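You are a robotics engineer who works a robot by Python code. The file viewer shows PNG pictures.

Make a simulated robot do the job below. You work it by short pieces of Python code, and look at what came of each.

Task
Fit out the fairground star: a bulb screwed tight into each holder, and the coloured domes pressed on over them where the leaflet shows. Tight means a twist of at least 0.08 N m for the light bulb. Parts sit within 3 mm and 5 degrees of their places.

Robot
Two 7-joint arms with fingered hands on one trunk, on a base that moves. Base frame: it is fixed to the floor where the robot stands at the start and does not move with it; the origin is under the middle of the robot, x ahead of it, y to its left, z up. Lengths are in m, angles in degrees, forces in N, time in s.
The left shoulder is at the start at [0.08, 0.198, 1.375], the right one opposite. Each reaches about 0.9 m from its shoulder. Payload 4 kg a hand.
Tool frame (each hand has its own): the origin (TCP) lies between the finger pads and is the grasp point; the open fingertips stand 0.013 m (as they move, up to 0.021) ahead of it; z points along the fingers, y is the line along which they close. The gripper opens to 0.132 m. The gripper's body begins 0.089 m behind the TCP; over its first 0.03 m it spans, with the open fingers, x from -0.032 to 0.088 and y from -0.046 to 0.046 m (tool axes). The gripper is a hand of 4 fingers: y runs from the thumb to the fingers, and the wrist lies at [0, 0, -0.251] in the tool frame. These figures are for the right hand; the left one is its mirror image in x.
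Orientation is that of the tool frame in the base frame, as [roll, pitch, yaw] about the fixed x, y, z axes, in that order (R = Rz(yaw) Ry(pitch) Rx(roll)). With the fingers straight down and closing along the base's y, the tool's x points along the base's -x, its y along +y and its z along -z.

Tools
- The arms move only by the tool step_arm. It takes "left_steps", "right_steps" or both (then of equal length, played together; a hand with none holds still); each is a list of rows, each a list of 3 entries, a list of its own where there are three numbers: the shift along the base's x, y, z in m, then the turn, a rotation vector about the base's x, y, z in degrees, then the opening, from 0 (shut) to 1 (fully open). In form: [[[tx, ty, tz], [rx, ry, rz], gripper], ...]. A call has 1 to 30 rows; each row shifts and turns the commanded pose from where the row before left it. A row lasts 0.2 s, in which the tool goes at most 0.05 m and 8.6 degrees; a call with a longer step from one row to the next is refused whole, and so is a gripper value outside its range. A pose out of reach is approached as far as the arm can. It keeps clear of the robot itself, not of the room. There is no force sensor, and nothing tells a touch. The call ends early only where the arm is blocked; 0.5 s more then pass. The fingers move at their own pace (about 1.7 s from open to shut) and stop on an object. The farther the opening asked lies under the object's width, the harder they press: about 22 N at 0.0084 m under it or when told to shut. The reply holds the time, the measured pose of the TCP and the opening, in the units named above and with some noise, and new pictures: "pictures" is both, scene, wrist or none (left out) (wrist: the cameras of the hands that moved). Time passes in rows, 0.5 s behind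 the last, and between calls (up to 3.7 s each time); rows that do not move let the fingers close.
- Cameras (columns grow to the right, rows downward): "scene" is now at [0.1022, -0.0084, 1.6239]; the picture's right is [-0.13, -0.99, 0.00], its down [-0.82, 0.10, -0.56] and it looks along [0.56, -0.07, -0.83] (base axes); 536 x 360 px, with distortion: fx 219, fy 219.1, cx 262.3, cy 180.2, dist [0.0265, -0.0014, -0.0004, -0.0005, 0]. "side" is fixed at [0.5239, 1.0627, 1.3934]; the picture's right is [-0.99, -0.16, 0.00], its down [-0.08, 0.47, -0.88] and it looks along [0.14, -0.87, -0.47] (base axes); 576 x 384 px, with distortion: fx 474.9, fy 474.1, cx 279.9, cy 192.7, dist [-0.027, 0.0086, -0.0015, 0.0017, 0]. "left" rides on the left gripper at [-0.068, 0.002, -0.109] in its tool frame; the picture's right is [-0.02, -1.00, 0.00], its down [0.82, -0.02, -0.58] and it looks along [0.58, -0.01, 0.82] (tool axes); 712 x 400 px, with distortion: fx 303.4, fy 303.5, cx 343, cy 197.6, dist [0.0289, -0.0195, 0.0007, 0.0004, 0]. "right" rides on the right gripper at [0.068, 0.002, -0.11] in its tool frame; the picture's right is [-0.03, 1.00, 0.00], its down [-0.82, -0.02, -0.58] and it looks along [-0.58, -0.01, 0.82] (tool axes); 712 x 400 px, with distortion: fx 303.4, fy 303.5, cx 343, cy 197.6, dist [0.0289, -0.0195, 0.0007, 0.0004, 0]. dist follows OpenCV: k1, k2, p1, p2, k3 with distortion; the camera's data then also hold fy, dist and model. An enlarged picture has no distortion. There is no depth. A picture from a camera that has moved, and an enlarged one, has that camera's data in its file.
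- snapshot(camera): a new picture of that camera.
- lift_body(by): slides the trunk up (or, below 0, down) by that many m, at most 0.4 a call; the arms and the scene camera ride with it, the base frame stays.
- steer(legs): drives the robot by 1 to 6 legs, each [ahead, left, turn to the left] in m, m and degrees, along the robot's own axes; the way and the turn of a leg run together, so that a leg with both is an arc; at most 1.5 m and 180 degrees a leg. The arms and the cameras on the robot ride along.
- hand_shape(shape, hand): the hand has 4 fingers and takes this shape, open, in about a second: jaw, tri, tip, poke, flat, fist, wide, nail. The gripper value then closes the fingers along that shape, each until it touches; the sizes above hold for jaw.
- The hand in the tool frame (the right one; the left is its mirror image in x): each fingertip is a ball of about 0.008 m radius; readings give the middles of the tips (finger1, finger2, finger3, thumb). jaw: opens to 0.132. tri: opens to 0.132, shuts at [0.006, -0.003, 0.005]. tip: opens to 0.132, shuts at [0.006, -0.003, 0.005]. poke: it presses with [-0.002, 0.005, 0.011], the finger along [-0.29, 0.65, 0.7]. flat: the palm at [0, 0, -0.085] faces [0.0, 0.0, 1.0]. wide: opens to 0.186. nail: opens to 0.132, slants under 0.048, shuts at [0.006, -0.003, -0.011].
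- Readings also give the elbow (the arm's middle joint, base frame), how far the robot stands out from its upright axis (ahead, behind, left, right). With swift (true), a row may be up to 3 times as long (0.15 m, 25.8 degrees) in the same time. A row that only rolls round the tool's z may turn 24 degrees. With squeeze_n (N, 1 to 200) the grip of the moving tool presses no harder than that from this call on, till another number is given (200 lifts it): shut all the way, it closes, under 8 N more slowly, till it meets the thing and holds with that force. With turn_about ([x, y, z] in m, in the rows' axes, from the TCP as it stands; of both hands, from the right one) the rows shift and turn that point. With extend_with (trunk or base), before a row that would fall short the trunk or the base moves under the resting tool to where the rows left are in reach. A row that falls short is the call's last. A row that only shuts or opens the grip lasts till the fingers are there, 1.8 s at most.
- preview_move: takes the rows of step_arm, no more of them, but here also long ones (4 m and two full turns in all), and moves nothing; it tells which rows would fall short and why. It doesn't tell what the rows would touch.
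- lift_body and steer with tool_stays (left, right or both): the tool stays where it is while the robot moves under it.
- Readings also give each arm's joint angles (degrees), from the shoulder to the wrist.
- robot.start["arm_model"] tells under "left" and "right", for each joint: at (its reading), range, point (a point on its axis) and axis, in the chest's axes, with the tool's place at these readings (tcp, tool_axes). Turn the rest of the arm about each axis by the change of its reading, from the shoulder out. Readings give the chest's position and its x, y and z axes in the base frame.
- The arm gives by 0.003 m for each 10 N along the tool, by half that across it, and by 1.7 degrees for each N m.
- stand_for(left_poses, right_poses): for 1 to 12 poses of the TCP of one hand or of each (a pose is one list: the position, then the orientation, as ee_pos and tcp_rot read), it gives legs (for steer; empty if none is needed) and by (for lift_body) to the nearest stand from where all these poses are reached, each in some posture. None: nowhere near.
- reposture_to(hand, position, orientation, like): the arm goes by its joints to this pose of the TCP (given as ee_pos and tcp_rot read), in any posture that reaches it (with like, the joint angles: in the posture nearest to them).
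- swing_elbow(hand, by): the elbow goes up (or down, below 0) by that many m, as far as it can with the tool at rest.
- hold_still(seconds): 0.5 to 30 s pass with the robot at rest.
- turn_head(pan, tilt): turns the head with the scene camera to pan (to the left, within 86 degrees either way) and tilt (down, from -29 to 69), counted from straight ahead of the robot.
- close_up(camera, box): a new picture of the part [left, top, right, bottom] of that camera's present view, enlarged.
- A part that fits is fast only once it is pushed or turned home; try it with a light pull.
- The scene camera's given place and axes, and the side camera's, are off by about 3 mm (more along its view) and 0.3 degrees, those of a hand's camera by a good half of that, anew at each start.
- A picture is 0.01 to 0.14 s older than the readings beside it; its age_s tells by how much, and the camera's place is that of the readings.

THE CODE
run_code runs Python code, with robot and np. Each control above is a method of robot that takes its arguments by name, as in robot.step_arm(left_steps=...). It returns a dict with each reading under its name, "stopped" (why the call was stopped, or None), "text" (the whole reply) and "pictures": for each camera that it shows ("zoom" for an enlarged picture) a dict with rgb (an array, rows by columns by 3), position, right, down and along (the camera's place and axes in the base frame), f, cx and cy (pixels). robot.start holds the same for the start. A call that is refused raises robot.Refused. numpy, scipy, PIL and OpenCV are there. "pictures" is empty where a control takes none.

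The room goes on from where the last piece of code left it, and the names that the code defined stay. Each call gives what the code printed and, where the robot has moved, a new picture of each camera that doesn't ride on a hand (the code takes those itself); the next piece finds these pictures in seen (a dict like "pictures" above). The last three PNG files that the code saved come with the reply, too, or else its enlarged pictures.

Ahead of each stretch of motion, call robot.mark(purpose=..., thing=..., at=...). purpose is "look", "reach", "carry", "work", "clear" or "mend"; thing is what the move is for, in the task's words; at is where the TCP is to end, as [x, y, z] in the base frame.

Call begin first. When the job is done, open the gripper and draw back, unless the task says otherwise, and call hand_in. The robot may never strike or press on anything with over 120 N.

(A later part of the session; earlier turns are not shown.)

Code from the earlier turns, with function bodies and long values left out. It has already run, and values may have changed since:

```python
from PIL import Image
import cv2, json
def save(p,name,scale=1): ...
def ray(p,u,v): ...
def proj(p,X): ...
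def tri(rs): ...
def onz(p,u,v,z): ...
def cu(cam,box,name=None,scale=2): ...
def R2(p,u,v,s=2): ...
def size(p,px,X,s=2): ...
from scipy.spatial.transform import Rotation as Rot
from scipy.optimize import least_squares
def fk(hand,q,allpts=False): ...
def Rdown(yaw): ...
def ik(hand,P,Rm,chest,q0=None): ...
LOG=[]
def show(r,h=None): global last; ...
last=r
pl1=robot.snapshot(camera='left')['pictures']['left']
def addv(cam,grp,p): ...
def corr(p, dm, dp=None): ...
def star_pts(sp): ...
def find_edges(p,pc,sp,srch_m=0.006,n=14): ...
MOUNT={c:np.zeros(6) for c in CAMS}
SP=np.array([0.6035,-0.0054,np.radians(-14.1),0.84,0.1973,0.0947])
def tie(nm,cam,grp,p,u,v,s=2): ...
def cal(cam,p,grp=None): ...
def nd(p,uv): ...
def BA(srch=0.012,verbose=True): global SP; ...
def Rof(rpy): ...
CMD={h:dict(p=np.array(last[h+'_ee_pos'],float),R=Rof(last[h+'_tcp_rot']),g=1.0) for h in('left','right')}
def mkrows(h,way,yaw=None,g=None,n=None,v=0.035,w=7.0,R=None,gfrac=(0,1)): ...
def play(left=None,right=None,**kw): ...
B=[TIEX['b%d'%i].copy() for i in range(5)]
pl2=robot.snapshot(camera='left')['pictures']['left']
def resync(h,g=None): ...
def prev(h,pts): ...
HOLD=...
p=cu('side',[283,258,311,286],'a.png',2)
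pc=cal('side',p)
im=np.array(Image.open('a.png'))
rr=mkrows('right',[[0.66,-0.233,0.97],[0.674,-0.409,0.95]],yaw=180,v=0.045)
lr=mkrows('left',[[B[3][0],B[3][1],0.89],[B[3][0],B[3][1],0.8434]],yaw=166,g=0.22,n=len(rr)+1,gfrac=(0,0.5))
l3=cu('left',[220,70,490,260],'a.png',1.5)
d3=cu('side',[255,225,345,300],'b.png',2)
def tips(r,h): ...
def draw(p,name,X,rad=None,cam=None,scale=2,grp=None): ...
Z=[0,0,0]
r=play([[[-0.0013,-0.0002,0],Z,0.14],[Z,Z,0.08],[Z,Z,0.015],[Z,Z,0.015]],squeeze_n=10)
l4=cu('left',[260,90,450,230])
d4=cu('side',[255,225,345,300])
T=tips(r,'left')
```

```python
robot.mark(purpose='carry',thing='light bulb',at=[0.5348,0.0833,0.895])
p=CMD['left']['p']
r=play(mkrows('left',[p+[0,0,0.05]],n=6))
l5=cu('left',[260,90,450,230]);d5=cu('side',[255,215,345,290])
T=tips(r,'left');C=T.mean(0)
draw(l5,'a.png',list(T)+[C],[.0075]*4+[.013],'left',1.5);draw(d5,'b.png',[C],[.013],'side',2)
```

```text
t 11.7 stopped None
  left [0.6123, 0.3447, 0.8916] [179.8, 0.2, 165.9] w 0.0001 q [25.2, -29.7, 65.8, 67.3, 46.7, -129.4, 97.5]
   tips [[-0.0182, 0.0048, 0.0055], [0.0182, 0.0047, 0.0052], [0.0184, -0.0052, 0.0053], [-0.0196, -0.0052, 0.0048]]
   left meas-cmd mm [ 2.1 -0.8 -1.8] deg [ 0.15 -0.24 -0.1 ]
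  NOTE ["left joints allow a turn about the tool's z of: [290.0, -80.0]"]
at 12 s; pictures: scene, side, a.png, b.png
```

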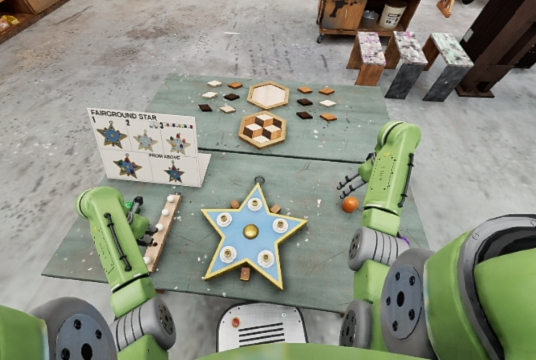

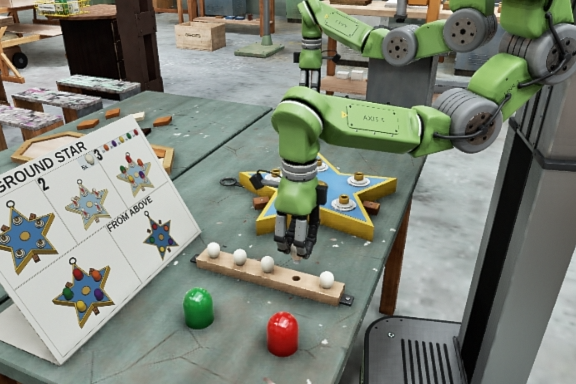

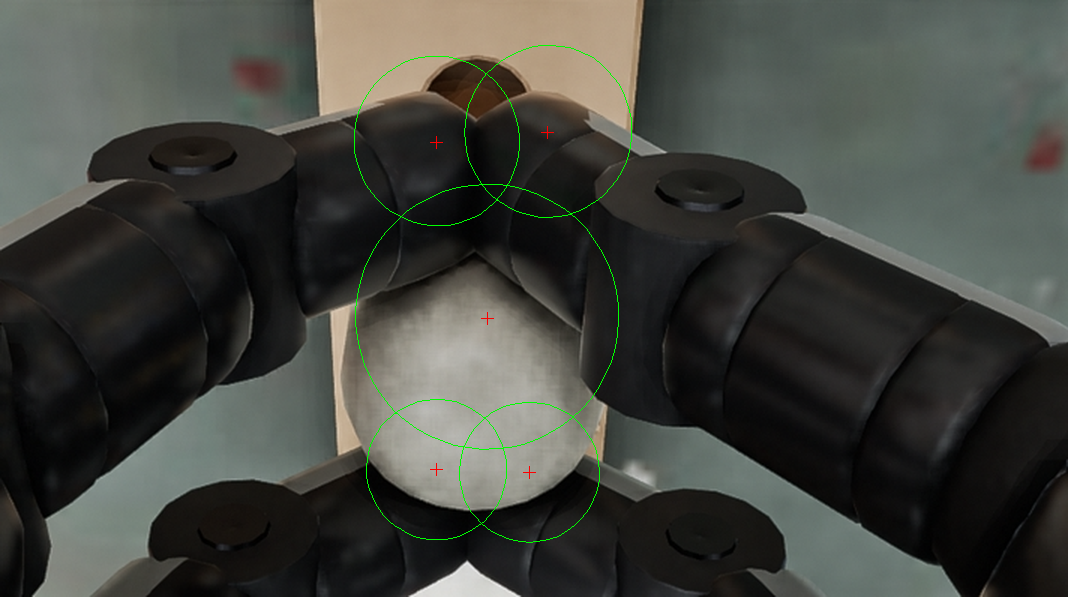

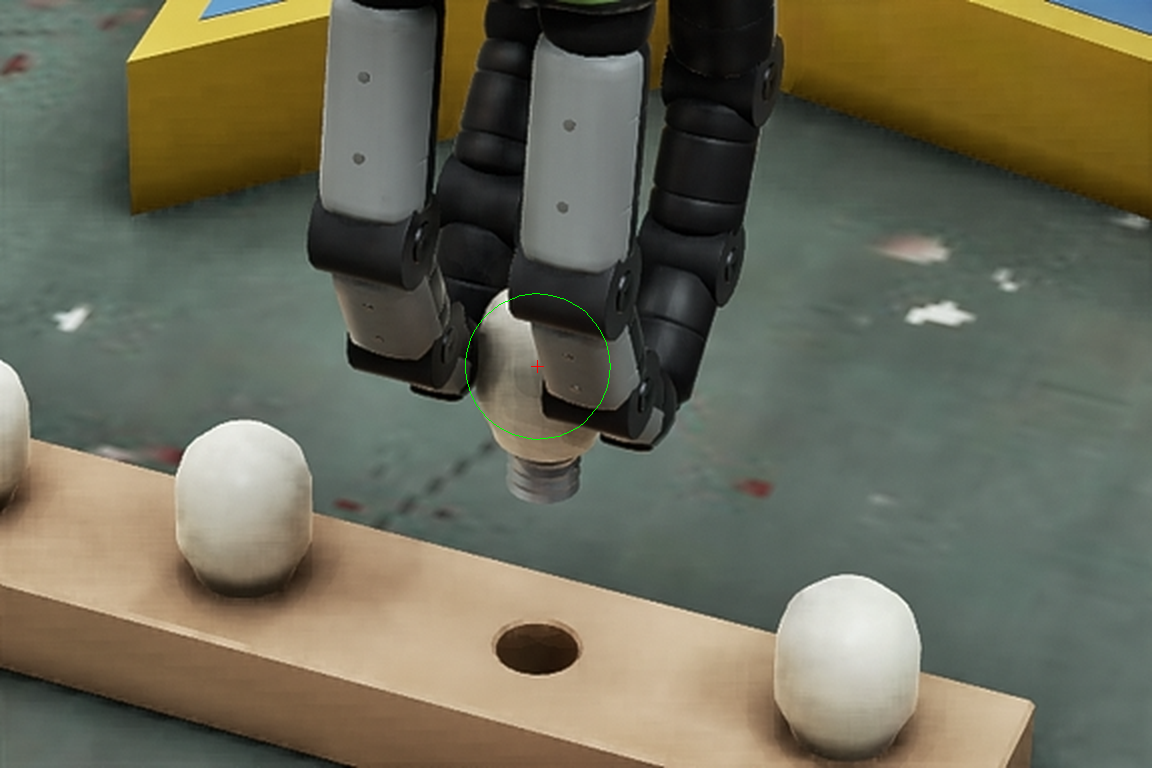

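```python
def camR(p):
    Rm=np.stack([p['right'],p['down'],p['along']],1);U,_,Vt=np.linalg.svd(Rm);return U@Vt
MNT={}
for h in('left','right'):
    p=robot.start['pictures'][h];Rt=Rof(robot.start[h+'_tcp_rot']).as_matrix()
    MNT[h]=(Rt.T@(p['position']-np.array(robot.start[h+'_ee_pos'])),Rt.T@camR(p));print(MNT[h])
def tcp_from(h,p):
    Rt=camR(p)@MNT[h][1].T;return np.array(p['position'])-Rt@MNT[h][0],Rot.from_matrix(Rt)
for p,rr_ in((pl1,LOG[0]),(pl2,LOG[1]),(l3,LOG[2]),(l4,LOG[3]),(l5,LOG[4])):
    a,b=tcp_from('left',p);print(a,np.round(b.as_euler('xyz',degrees=True),2),rr_['left_ee_pos'],rr_['left_tcp_rot'],p['age_s'])
for i in range(2):
    p=robot.snapshot(camera='left')['pictures']['left'];a,b=tcp_from('left',p);print(a,np.round(b.as_euler('xyz',degrees=True),2),p['age_s'])
d6=cu('side',[279,235,319,280],'a.png',2)
s6=cu('scene',[135,215,175,255],'b.png',2)
```

```text
(array([-0.0687,  0.001 , -0.1102]), array([[-0.0225,  0.8155,  0.5783],
       [-0.9997, -0.0187, -0.0125],
       [ 0.0006, -0.5784,  0.8158]]))
(array([ 0.0687,  0.0006, -0.1098]), array([[-0.0255, -0.8159, -0.5776],
       [ 0.9997, -0.0202, -0.0155],
       [ 0.001 , -0.5778,  0.8162]]))
[0.6143 0.3253 0.9866] [179.99  -0.05 179.96] [0.6149, 0.3249, 0.9865] [-180.0, -0.1, -180.0] 0.126
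[0.6106 0.3382 0.9318] [-179.82   -0.19  172.44] [0.6117, 0.3362, 0.9318] [-179.8, -0.2, 172.3] 0.117
[0.6121 0.3468 0.8421] [179.94   0.21 165.9 ] [0.6132, 0.346, 0.8436] [179.9, 0.2, 165.9] 0.115
[0.61   0.3473 0.8431] [179.95   0.22 166.06] [0.6114, 0.3453, 0.8415] [179.9, 0.2, 165.9] 0.129
[0.6092 0.3471 0.8925] [179.84   0.28 165.99] [0.6123, 0.3447, 0.8916] [179.8, 0.2, 165.9] 0.111
[0.6092 0.3471 0.8925] [179.84   0.28 165.99] 0.111
[0.6092 0.3471 0.8925] [179.84   0.28 165.99] 0.111
at 12 s; pictures: a.png, b.png
```

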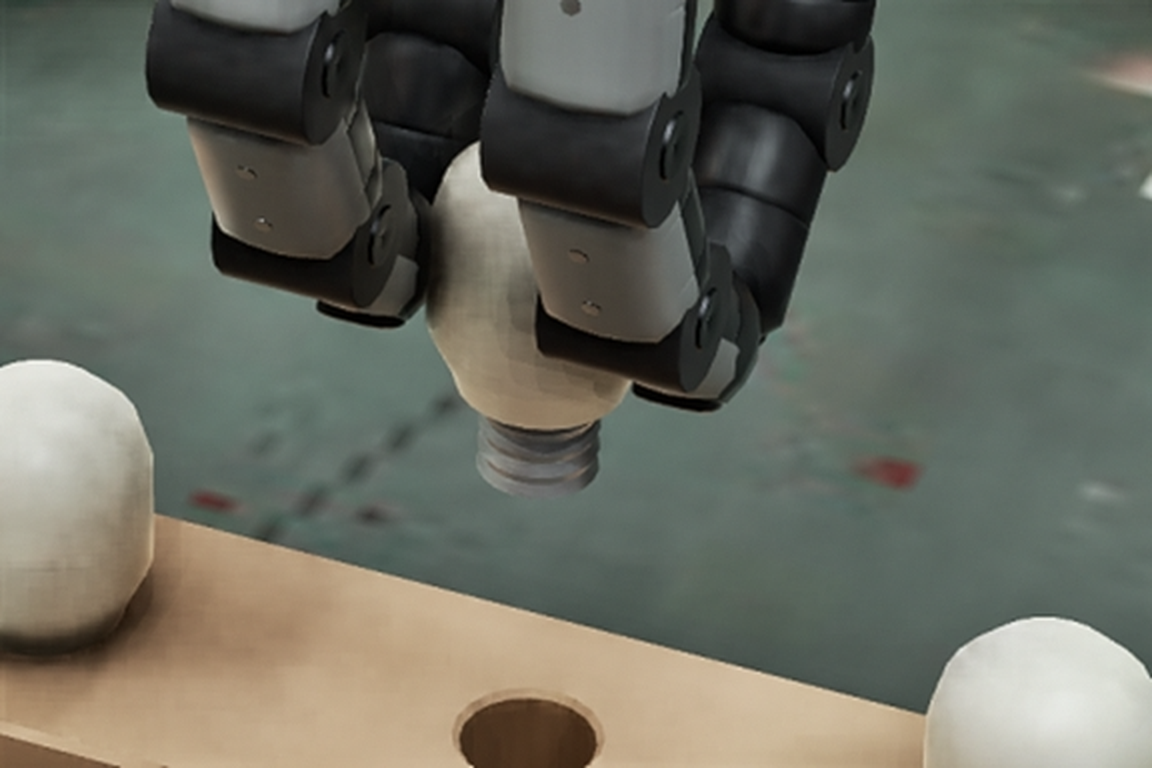

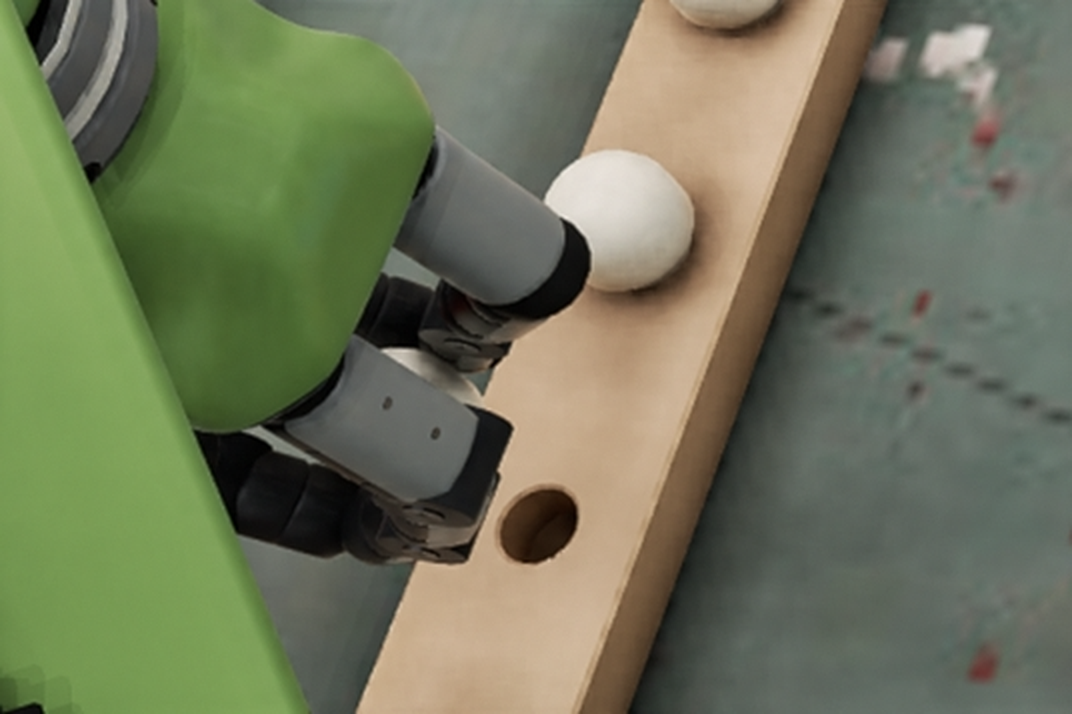

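```python
def zon(p,u,v,xy,s=2):
    o,d=R2(p,u,v,s);t=((np.array(xy[:2])-o[:2])@d[:2])/(d[:2]@d[:2]);return o+t*d
pc=cal('side',d6);print('base bottom',zon(pc,538,464,B[3]),'hole',zon(pc,528,738,B[3]),'dia',size(pc,122,B[3]+[0,0,.02]))
def tcpc(h,p):
    Rt=camR(p)@MNT[h][1].T;m=np.array([-0.068,0.002,-0.109]) if h=='left' else np.array([0.068,0.002,-0.11])
    return np.array(p['position'])-Rt@m
CMD['left']['p']=np.array([0.6110,0.3457,0.8932])
h=HOLD['yellow']
q,e=ik('left',[h[0],h[1],0.9],Rdown(186),np.array([0.2137,0,1.369]),last['left_joint angles']);print(q)
rows=mkrows('left',[[0.60,0.30,0.93],[h[0],h[1],0.935],[h[0],h[1],0.911]],yaw=186,v=0.04)
print(len(rows),robot.preview_move(left_steps=rows)['text'][:200])
r=play(rows)
pl=robot.snapshot(camera='left')['pictures']['left'];save(pl,'a.png',1.5);print(tcpc('left',pl))
def around(cam,X,w,name=None,scale=2,ref=None):
    ref=ref or (robot.start['pictures']['side'] if cam=='side' else robot.snapshot(camera=cam)['pictures'][cam])
    u,v=proj(cal(cam,ref),X)[0];hh=w*ref['rgb'].shape[0]/ref['rgb'].shape[1]
    W,Hh=ref['rgb'].shape[1],ref['rgb'].shape[0]
    u=np.clip(u,w/2,W-w/2);v=np.clip(v,hh/2,Hh-hh/2)
    return cu(cam,[u-w/2,v-hh/2,u+w/2,v+hh/2],name,scale)
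d7=around('side',h+[0,0,0.015],60,'b.png')
s7=around('scene',h+[0,0,0.015],60,'c.png')
```

```text
base bottom [0.611  0.3456 0.8615] hole [0.6115 0.3457 0.8238] dia 0.013396384280685077
[ -25.1994  -55.475    78.6846   76.7257   43.5246 -124.384   164.6887]
10 every row is in reach
left fingertips at the last pose, as now bent (base frame): [[0.553, 0.09, 0.905], [0.517, 0.086, 0.905], [0.518, 0.076, 0.905], [0.555, 0.08, 0.905]]
t 13.5 stopped stopped in row 4 (left hand): the arm was blocked (arm near the robot's body); the commanded pose is now the measured one
  left [0.6025, 0.3041, 0.921] [179.5, 0.2, 168.9] w 0.0001 q [19.0, -37.2, 72.6, 74.5, 54.0, -140.7, 114.5]
   tips [[-0.0182, 0.0048, 0.0055], [0.0182, 0.0047, 0.0052], [0.0184, -0.0052, 0.0053], [-0.0196, -0.0052, 0.0048]]
   left meas-cmd mm [ 67.7 220.8  10. ] deg [  0.49  -0.22 -17.1 ]
  NOTE ["left joints allow a turn about the tool's z of: [300.0, -50.0]", "stopped in row 4 (left hand): the arm was blocked (arm near the robot's body); the commanded pose is now the measured one"]
[0.6022 0.3048 0.9214]
at 14 s; pictures: scene, side, a.png, b.png, c.png
```

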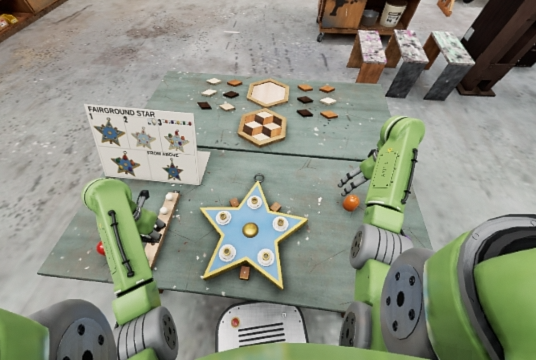

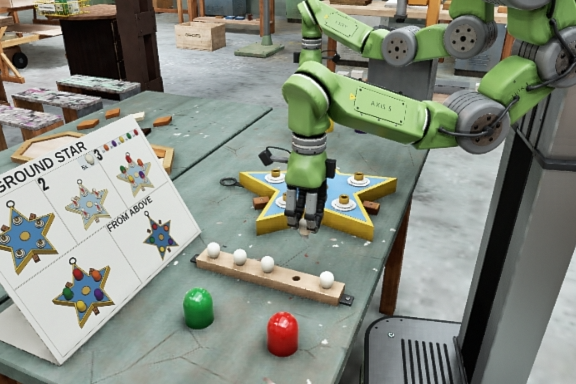

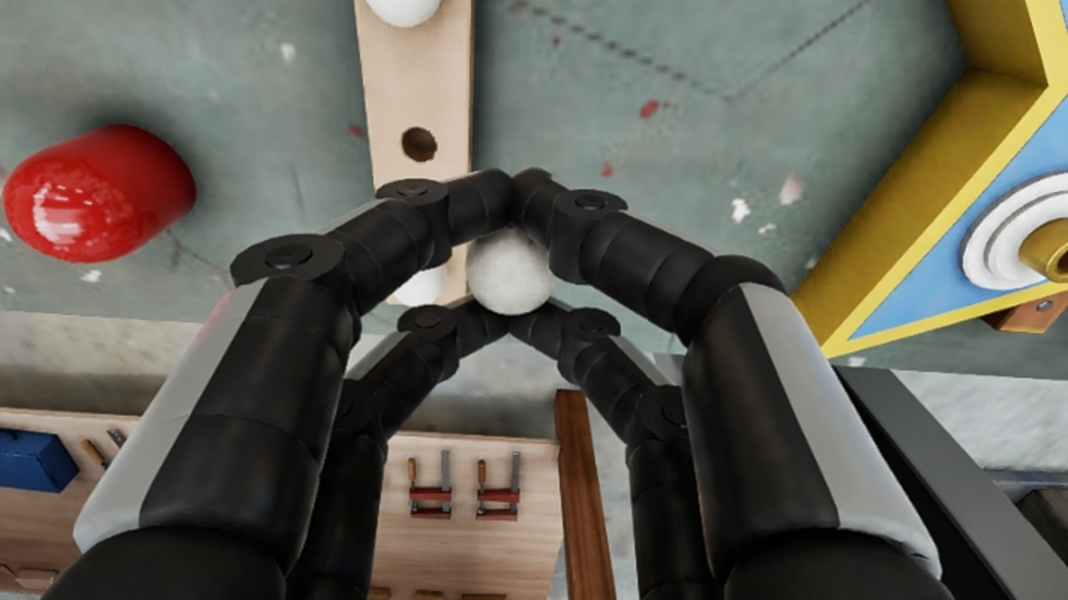

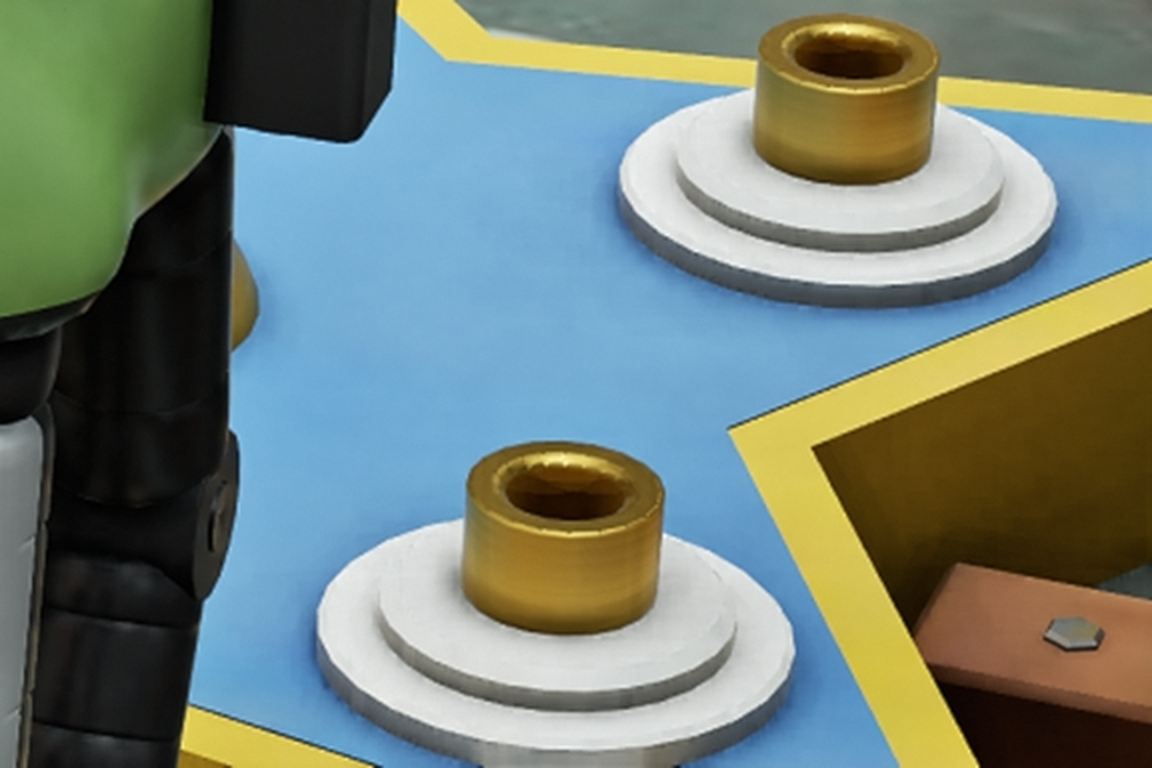

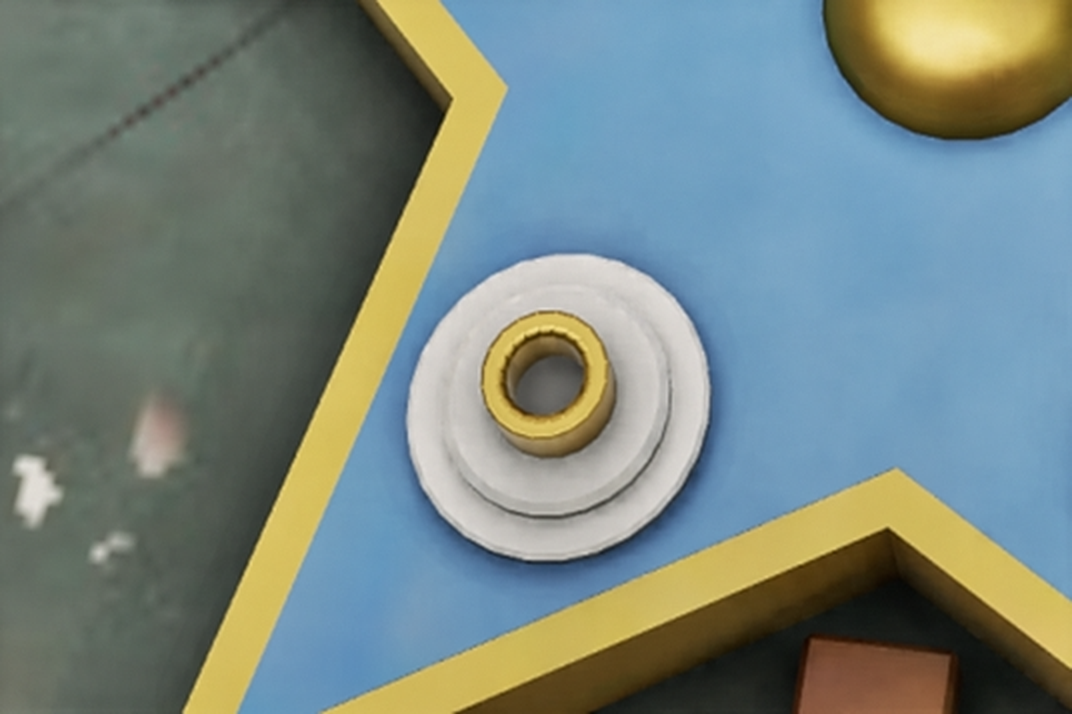

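```python
print(last['chest position'],last['left_elbow'],last['trunk travel left (down, up)'],last['right_joint angles'],last['right_ee_pos'])
CMD['left']['p']=np.array([0.6023,0.3045,0.9212]);CMD['left']['R']=Rof(last['left_tcp_rot'])
import re
def probe(h,pre,start,dirn,n=20,st=0.005):
    p=CMD[h]['p'].copy();rows=[]
    for x in pre+[start]:
        rows.append([(np.array(x)-p).tolist(),Z,0.3]);p=np.array(x)
    k=len(rows)
    rows+=[[(np.array(dirn)*st).tolist(),Z,0.3] for i in range(n)]
    t=robot.preview_move(**{h+'_steps':rows})['text'].split('\n')[0]
    m=re.search(r'\(row (\d+): ([^;]*)',t)
    print(start, (np.array(start)+np.array(dirn)*st*(int(m.group(1))-k),m.group(2)) if m else t)
for y in(0.36,0.30,0.25,0.2,0.15,0.083):
    probe('left',[[0.66,0.3,0.92]],[0.64,y,0.92],[-1,0,0],26,0.006)
probe('left',[[0.66,0.3,0.92]],[0.64,0.36,0.845],[-1,0,0],26,0.006)
probe('right',[],[0.60,-0.528,0.93],[-1,0,0],26,0.007)
probe('right',[],[0.60,-0.528,0.84],[-1,0,0],26,0.007)
```

```text
[0.2133, 0.0008, 1.354] [0.318, 0.2037, 1.1037] [-0.763, 0.077] [29.0, -10.6, 73.2, 45.5, 127.1, 138.5, 8.1] [0.6729, -0.409, 0.9524]
[0.64, 0.36, 0.92] every row is in reach
[0.64, 0.3, 0.92] every row is in reach
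[0.64, 0.25, 0.92] (array([0.49, 0.25, 0.92]), "the arm would meet the robot's body")
[0.64, 0.2, 0.92] every row is in reach
[0.64, 0.15, 0.92] every row is in reach
[0.64, 0.083, 0.92] every row is in reach
[0.64, 0.36, 0.845] every row is in reach
[0.6, -0.528, 0.93] every row is in reach
[0.6, -0.528, 0.84] every row is in reach
at 14 s; pictures: scene, side
```

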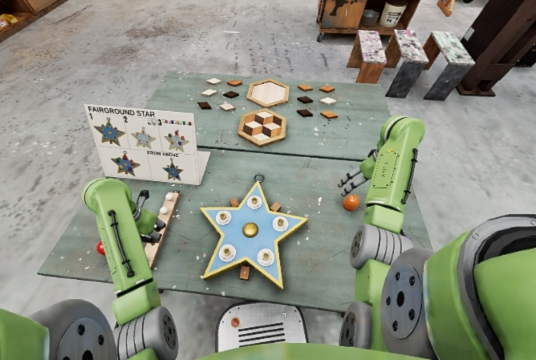

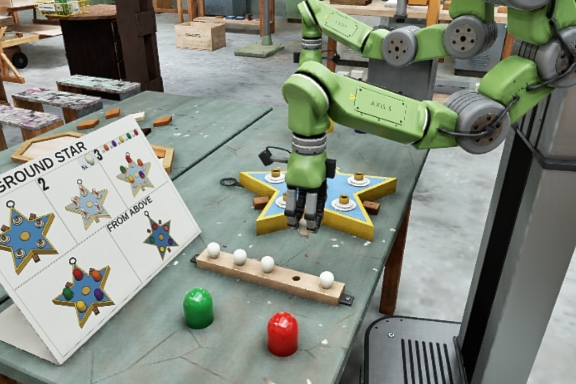

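```python
h=HOLD['green']
def chest(): return np.array(last['chest position'])
def q7at(P,yaw,hand='left'): return ik(hand,P,Rdown(yaw),chest(),last[hand+'_joint angles'])[0]
print(q7at([h[0],h[1],0.9],190))
robot.mark(purpose='carry',thing='light bulb',at=[float(h[0]),float(h[1]),0.89])
rows=mkrows('left',[[0.655,0.26,0.925],[h[0],h[1],0.925],[h[0],h[1],0.9035]],yaw=190,v=0.032)
print(len(rows),robot.preview_move(left_steps=rows)['text'][:30])
r=play(rows);print(r['chest position'])
pl=robot.snapshot(camera='left')['pictures']['left'];save(pl,'a.png',1.5);print(tcpc('left',pl))
d7=around('side',h+[0,0,0.015],60,'b.png')
s7=around('scene',h+[0,0,0.015],60,'c.png')
```

```text
[ -15.7249  -22.8162   71.0062   55.39     47.2944 -130.3847  162.9918]
10 every row is in reach
left fin
t 16.1 stopped None
  left [0.6656, 0.0932, 0.9024] [179.8, 0.3, -169.8] w 0.0001 q [-15.6, -25.6, 76.3, 51.5, 45.1, -127.4, 161.2]
   tips [[-0.0182, 0.0048, 0.0055], [0.0182, 0.0047, 0.0052], [0.0184, -0.0052, 0.0053], [-0.0196, -0.0052, 0.0048]]
   left meas-cmd mm [-1.1  0.6 -1.1] deg [ 0.25 -0.26  0.2 ]
  NOTE ["left joints allow a turn about the tool's z of: [360.0, -10.0]"]
[0.215, -0.0007, 1.3557]
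[0.6663 0.0931 0.9036]
at 16 s; pictures: scene, side, a.png, b.png, c.png
```

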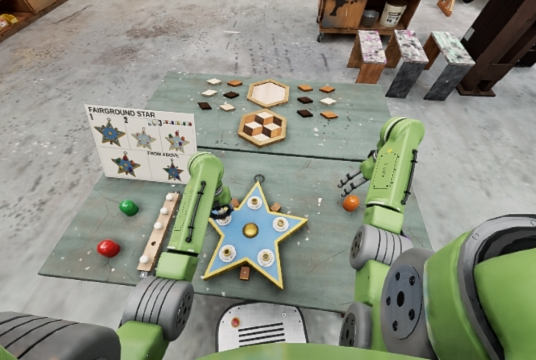

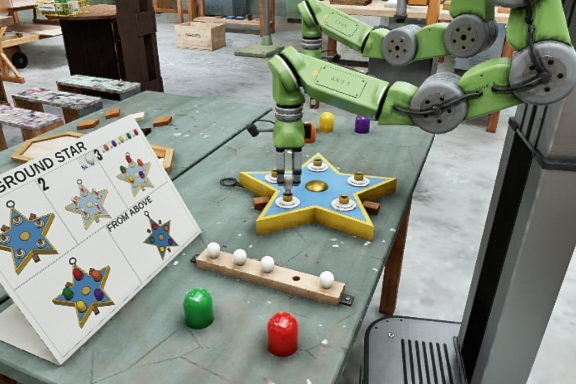

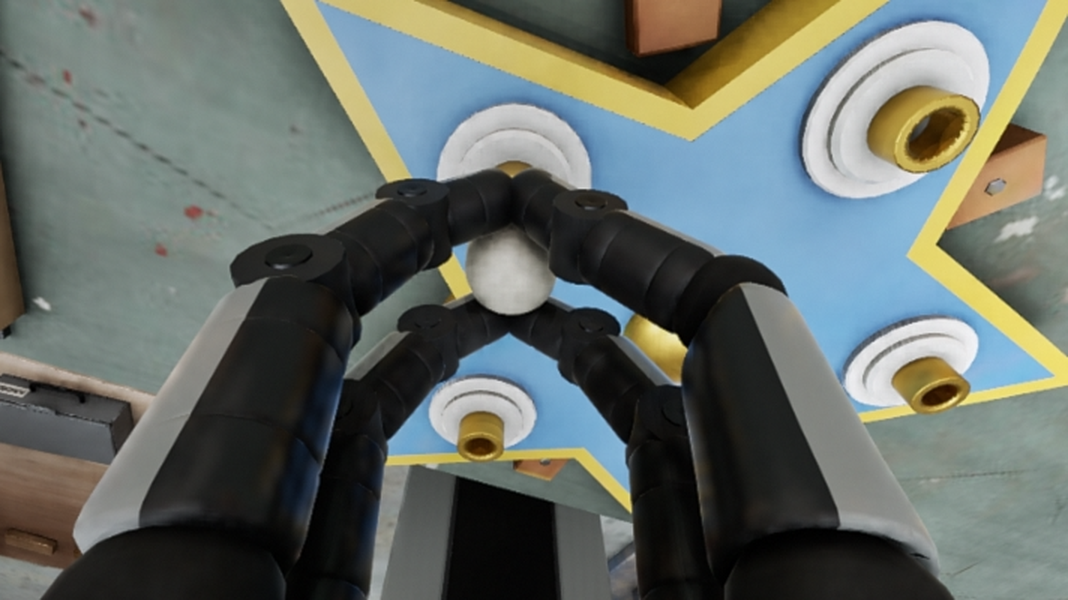

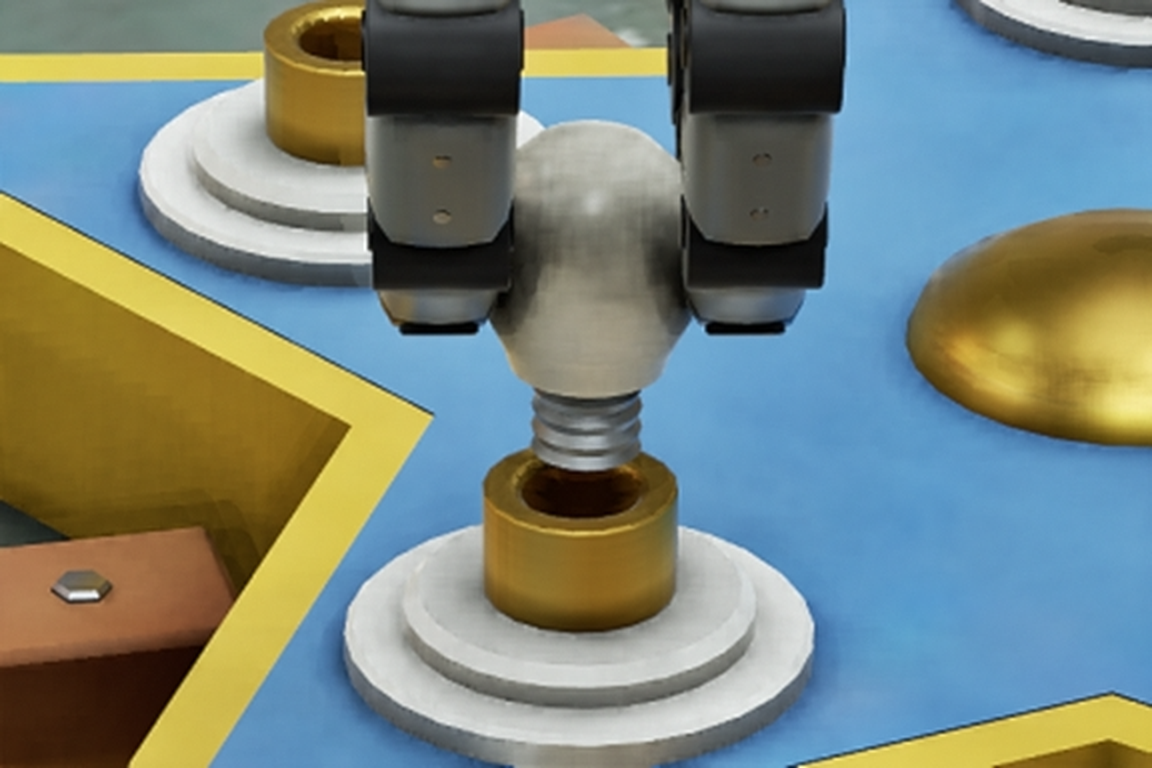

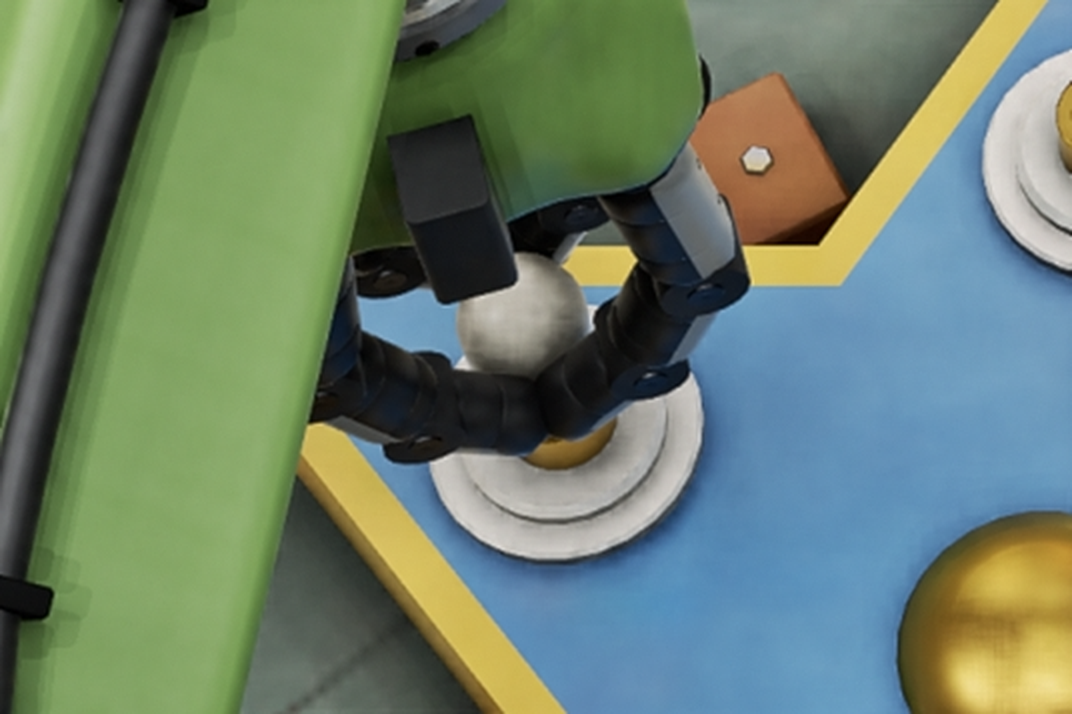

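```python
def loc(cam,pics,verbose=True):
    d=np.zeros(6)
    for srch in(0.006,0.004):
        E=[]
        for p in pics:
            e=find_edges(p,corr(p,MOUNT[cam],d),SP,srch,n=20)
            if len(e): E.append((p,np.array([x[0] for x in e]),nd(p,[x[1] for x in e])))
        P=star_pts(SP)
        def f(d):
            res=[]
            for p,ii,dd in E:
                q=corr(p,MOUNT[cam],d);dv=dd@np.stack([q['right'],q['down'],q['along']])
                a=P[ii]-q['position'];b=P[(ii+1)%10]-q['position'];nn=np.cross(a,b);nn/=np.linalg.norm(nn,axis=1)[:,None]
                res.append((dv*nn).sum(1)*np.linalg.norm((a+b)/2,axis=1)/0.0003)
            res.append(d/np.array([.001]*3+[np.radians(.15)]*3));return np.concatenate(res)
        s=least_squares(f,d,loss='soft_l1',x_scale=0.001);d=s.x
    if verbose: print('loc',cam,'n',len(s.fun)-6,'rms mm %.2f'%(0.3*np.sqrt((s.fun[:-6]**2).mean())),np.round(d[:3]*1000,2),np.round(np.degrees(d[3:]),2))
    return d
PROF=[(-0.0268,.0067),(-0.0145,.0067),(-0.0145,.0092),(-0.0065,.013),(0.0065,.013),(0.0135,.0105),(0.018,.004)]
def overlay(p,pc,name,rings,scale=2):
    im=np.array(Image.fromarray(np.asarray(p['rgb']).astype(np.uint8)).resize((int(p['rgb'].shape[1]*scale),int(p['rgb'].shape[0]*scale)),Image.LANCZOS))
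    t=np.linspace(0,2*np.pi,60)
    for c,rad,col in rings:
        X=np.array(c)+rad*np.stack([np.cos(t),np.sin(t),0*t],1);q=(proj(pc,X)+.5)*scale-.5
        cv2.polylines(im,[np.round(q*8).astype(np.int32)],True,col,1,cv2.LINE_AA,3)
    Image.fromarray(im).save(name)
def bulbr(c): return [(np.array(c)+[0,0,z],r_,(255,0,0)) for z,r_ in PROF]
def holdr(h): return [(h,.0118,(0,255,0)),([h[0],h[1],0.8452],.0288,(0,255,0)),([h[0],h[1],0.849],.0215,(0,255,0))]
lA=cu('left',[180,0,712,300]);lB=cu('left',[262,60,422,220])
dl=loc('left',[pl,lA]);ds_=loc('side',[d7]);dsc=loc('scene',[s7,robot.snapshot(camera='scene')['pictures']['scene']])
print(tcpc('left',corr(pl,np.zeros(6),dl)))
c0=np.array([h[0],h[1],0.8990])
overlay(lB,corr(lB,MOUNT['left'],dl),'a.png',bulbr(c0)+holdr(h),2)
overlay(d7,corr(d7,MOUNT['side'],ds_),'b.png',bulbr(c0)+holdr(h),2)
overlay(s7,corr(s7,MOUNT['scene'],dsc),'c.png',bulbr(c0)+holdr(h),2)
```

```text
loc left n 177 rms mm 0.06 [ 1.4   0.05 -0.02] [-0.48 -0.14  0.06]
loc side n 39 rms mm 0.02 [-0.02 -0.05  0.03] [ 0.   -0.    0.01]
loc scene n 27 rms mm 0.03 [ 0.01 -0.04 -0.13] [0.   0.   0.01]
[0.6656 0.0918 0.9042]
at 16 s; pictures: a.png, b.png, c.png
```

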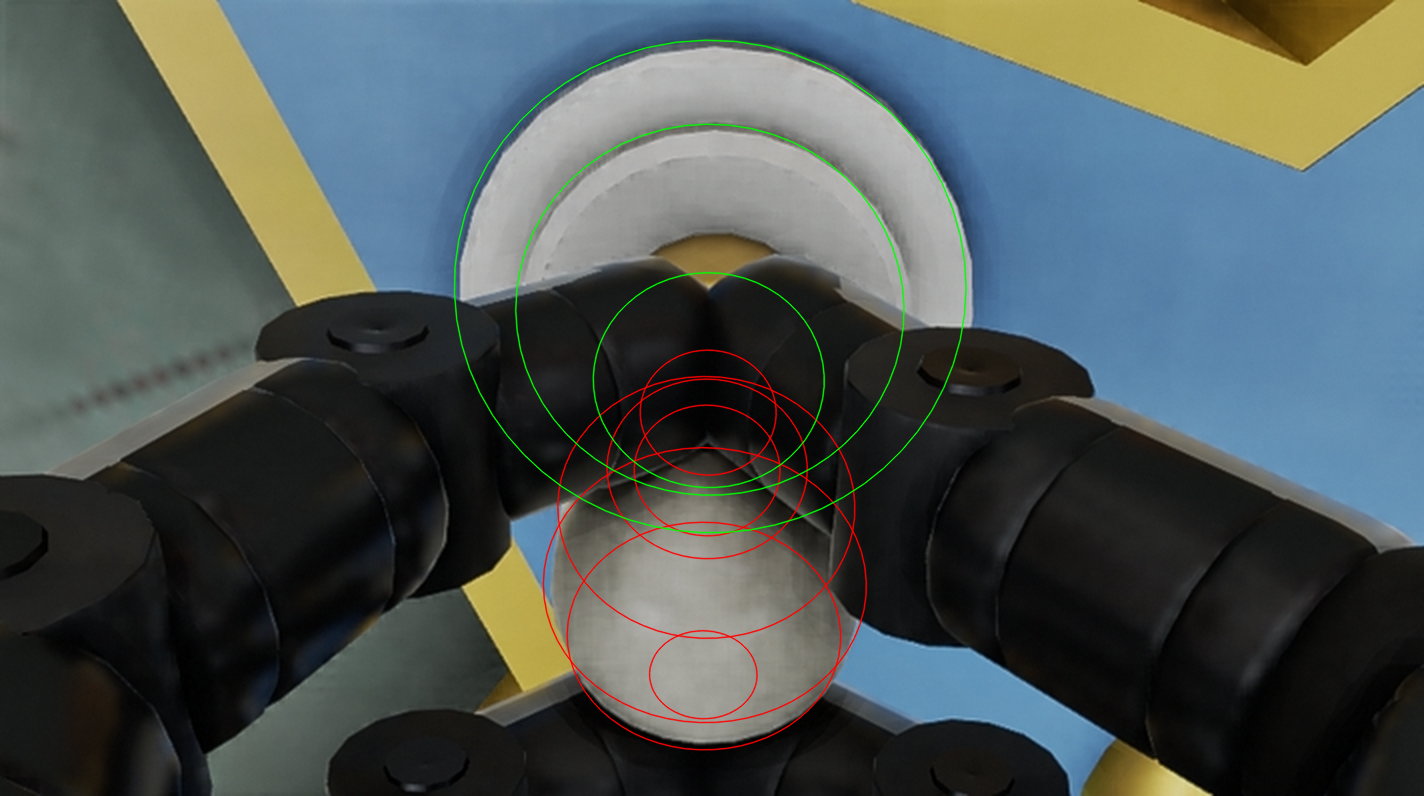

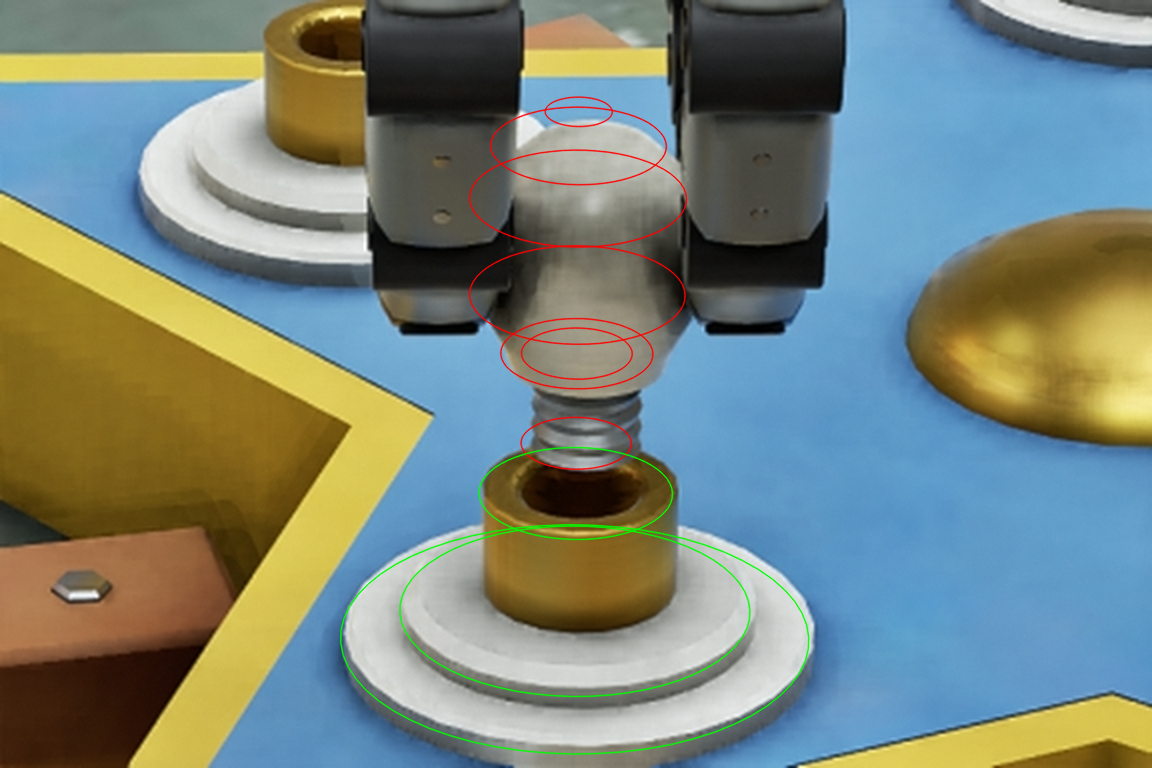

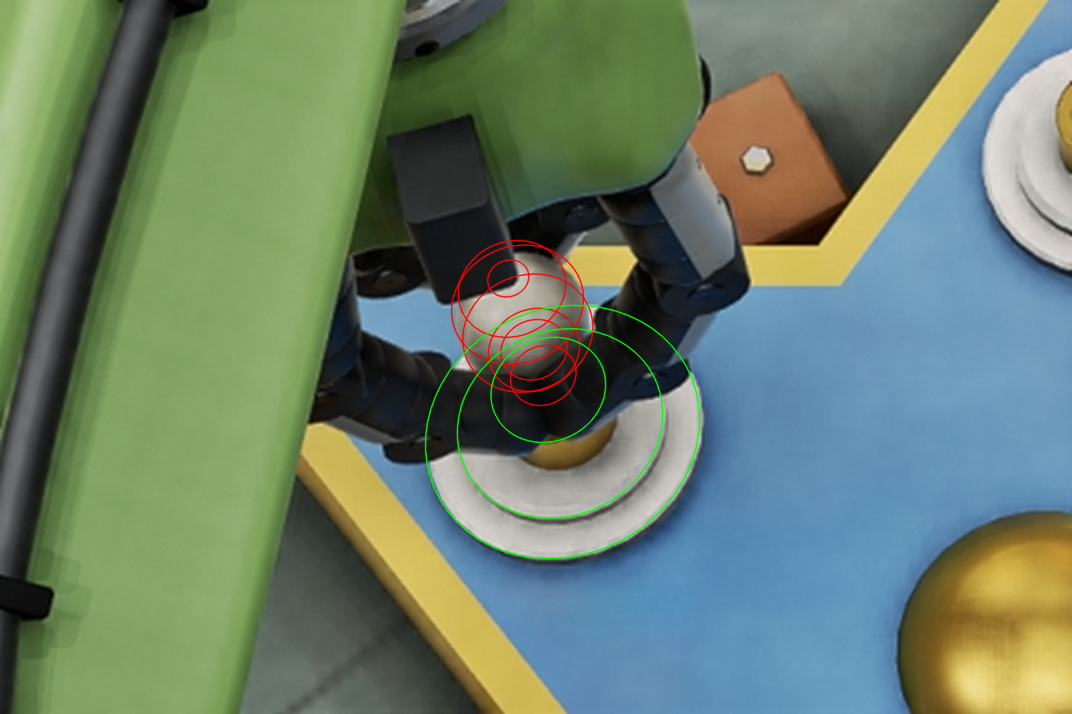

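```python
HOLD={k:np.array([SP[0]+0.1117*np.cos(SP[2]+np.radians(72*i)),SP[1]+0.1117*np.sin(SP[2]+np.radians(72*i)),0.8655]) for i,k in enumerate(['red','green','yellow','purple','orange'])};h=HOLD['green']
g=CMD['left']['g']
r=play([[[0.0008,-0.0003,-0.003],[-0.2,0.3,0],g],[[0,0,-0.003],Z,g],[[0,0,-0.002],Z,g],[[0,0,-0.002],Z,g]])
def look(h,tag=''):
    pl=robot.snapshot(camera='left')['pictures']['left'];d=loc('left',[pl],False);t=tcpc('left',corr(pl,np.zeros(6),d))
    print('tcp cam',tcpc('left',pl),'vis',t,'rel holder mm',np.round((t-h)*1000,1))
    return pl,d
pl,dl=look(h)
d8=around('side',HOLD['green']+[0,0,0.015],60,'b.png')
lB=cu('left',[262,60,422,220],'a.png',1.5)
```

```text
t 17.3 stopped None
  left [0.6673, 0.0924, 0.8936] [179.7, -0.3, -169.8] w 0.0001 q [-15.6, -24.5, 74.8, 50.6, 44.4, -126.1, 160.4]
   tips [[-0.0182, 0.0048, 0.0055], [0.0182, 0.0047, 0.0052], [0.0177, -0.0061, 0.0049], [-0.0193, -0.0059, 0.004]]
   left meas-cmd mm [-0.2  0.1  0.1] deg [0.44 0.05 0.2 ]
  NOTE ["left joints allow a turn about the tool's z of: [360.0, -20.0]"]
tcp cam [0.6683 0.0923 0.8948] vis [0.6665 0.0918 0.8951] rel holder mm [ 0.2 -0.1 29.6]
at 17 s; pictures: scene, side, b.png, a.png
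```

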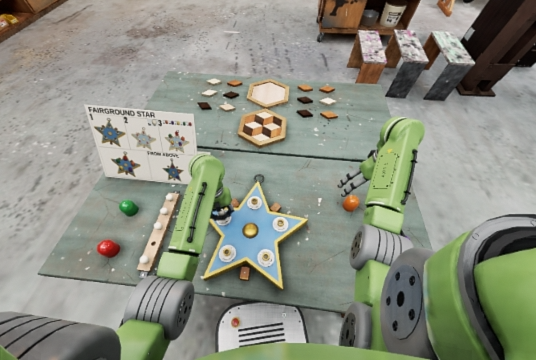

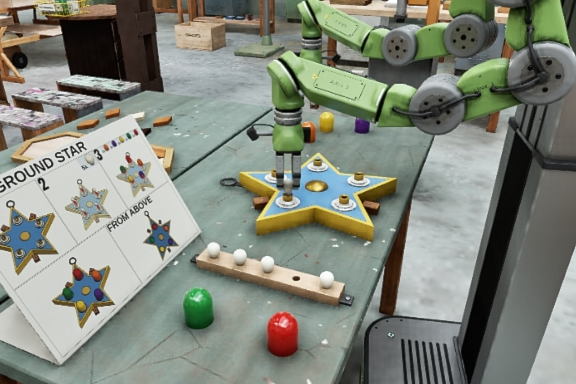

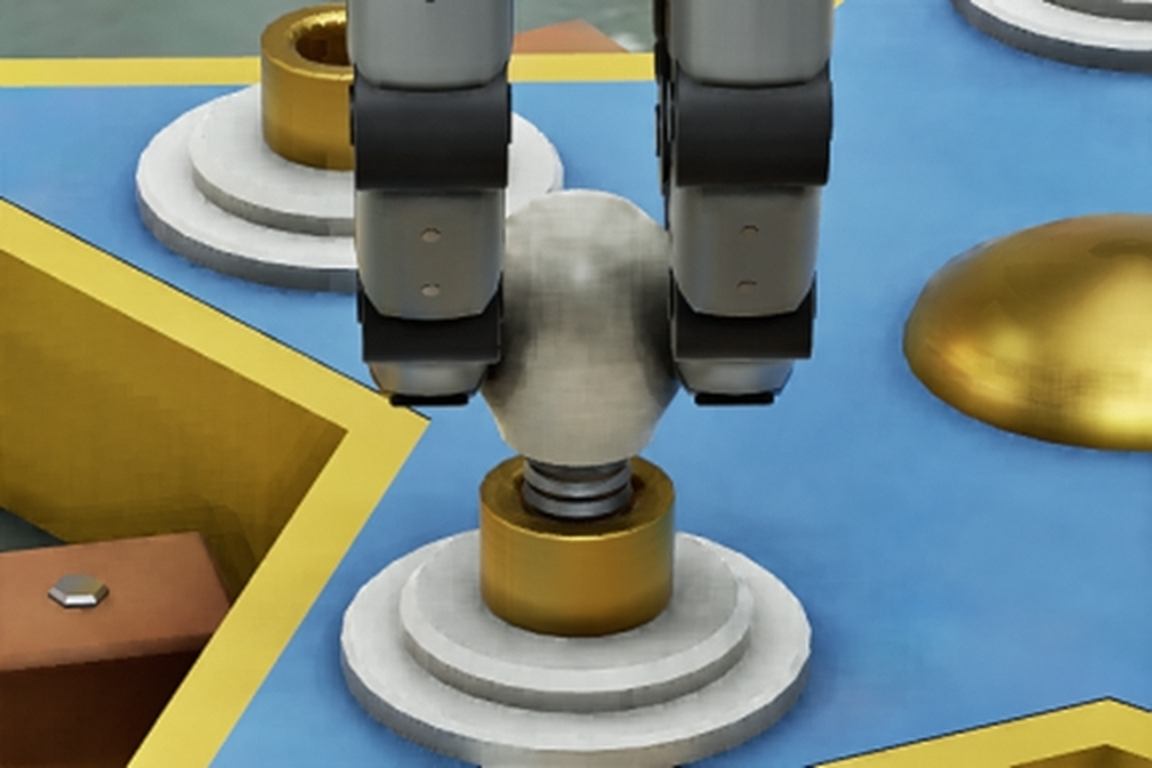

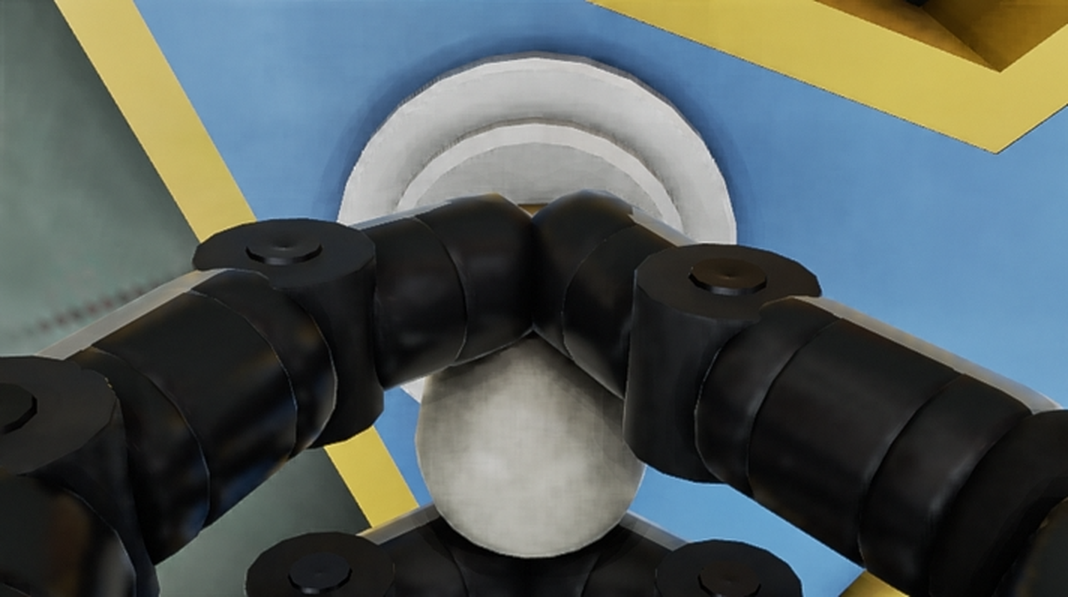

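```python
def spin(h,deg,dz,g=None,step=20.0):
    n=int(np.ceil(abs(deg)/step))+1
    k=np.arange(n)+.5;wv=np.minimum(1,np.minimum(k,n-k)/1.0);wv/=wv.sum()
    ax=-CMD[h]['R'].apply([0,0,1]);g=CMD[h]['g'] if g is None else g
    return [[[0,0,float(dz*w_)],(ax*deg*w_).tolist(),g] for w_ in wv]
rows=spin('left',-180,-0.0016)
print(rows[1],robot.preview_move(left_steps=rows)['text'][:200])
robot.mark(purpose='work',thing='light bulb',at=[float(h[0]),float(h[1]),0.889])
try:
    r=play(rows)
    pl,dl=look(h)
    d9=around('side',HOLD['green']+[0,0,0.015],60,'b.png')
    lB=cu('left',[262,60,422,220],'a.png',1.5)
except robot.Refused as e: print('refused',e)
```

```text
[[0, 0, -0.00017777777777777779], [-0.10471906396602726, -0.06981270931068215, -19.99960399866109], 0.015] every row is in reach
left fingertips at the last pose, as now bent (base frame): [[0.65, 0.084, 0.886], [0.685, 0.091, 0.886], [0.683, 0.101, 0.886], [0.647, 0.095, 0.886]]
t 19.8 stopped None
  left [0.6662, 0.0919, 0.8913] [179.9, 0.5, 10.0] w 0.0001 q [-15.4, -15.3, 54.0, 70.0, 54.3, -140.1, -10.4]
   tips [[-0.0178, 0.006, 0.0043], [0.0182, 0.0047, 0.0052], [0.0177, -0.0061, 0.0049], [-0.0186, -0.0052, 0.0047]]
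   left meas-cmd mm [-1.3 -0.4 -0.6] deg [0.01 0.18 0.  ]
  NOTE ["left joints allow a turn about the tool's z of: [180.0, -200.0]"]
tcp cam [0.6664 0.0913 0.8934] vis [0.6657 0.0928 0.8935] rel holder mm [-0.6  0.9 28. ]
at 20 s; pictures: scene, side, b.png, a.png
```

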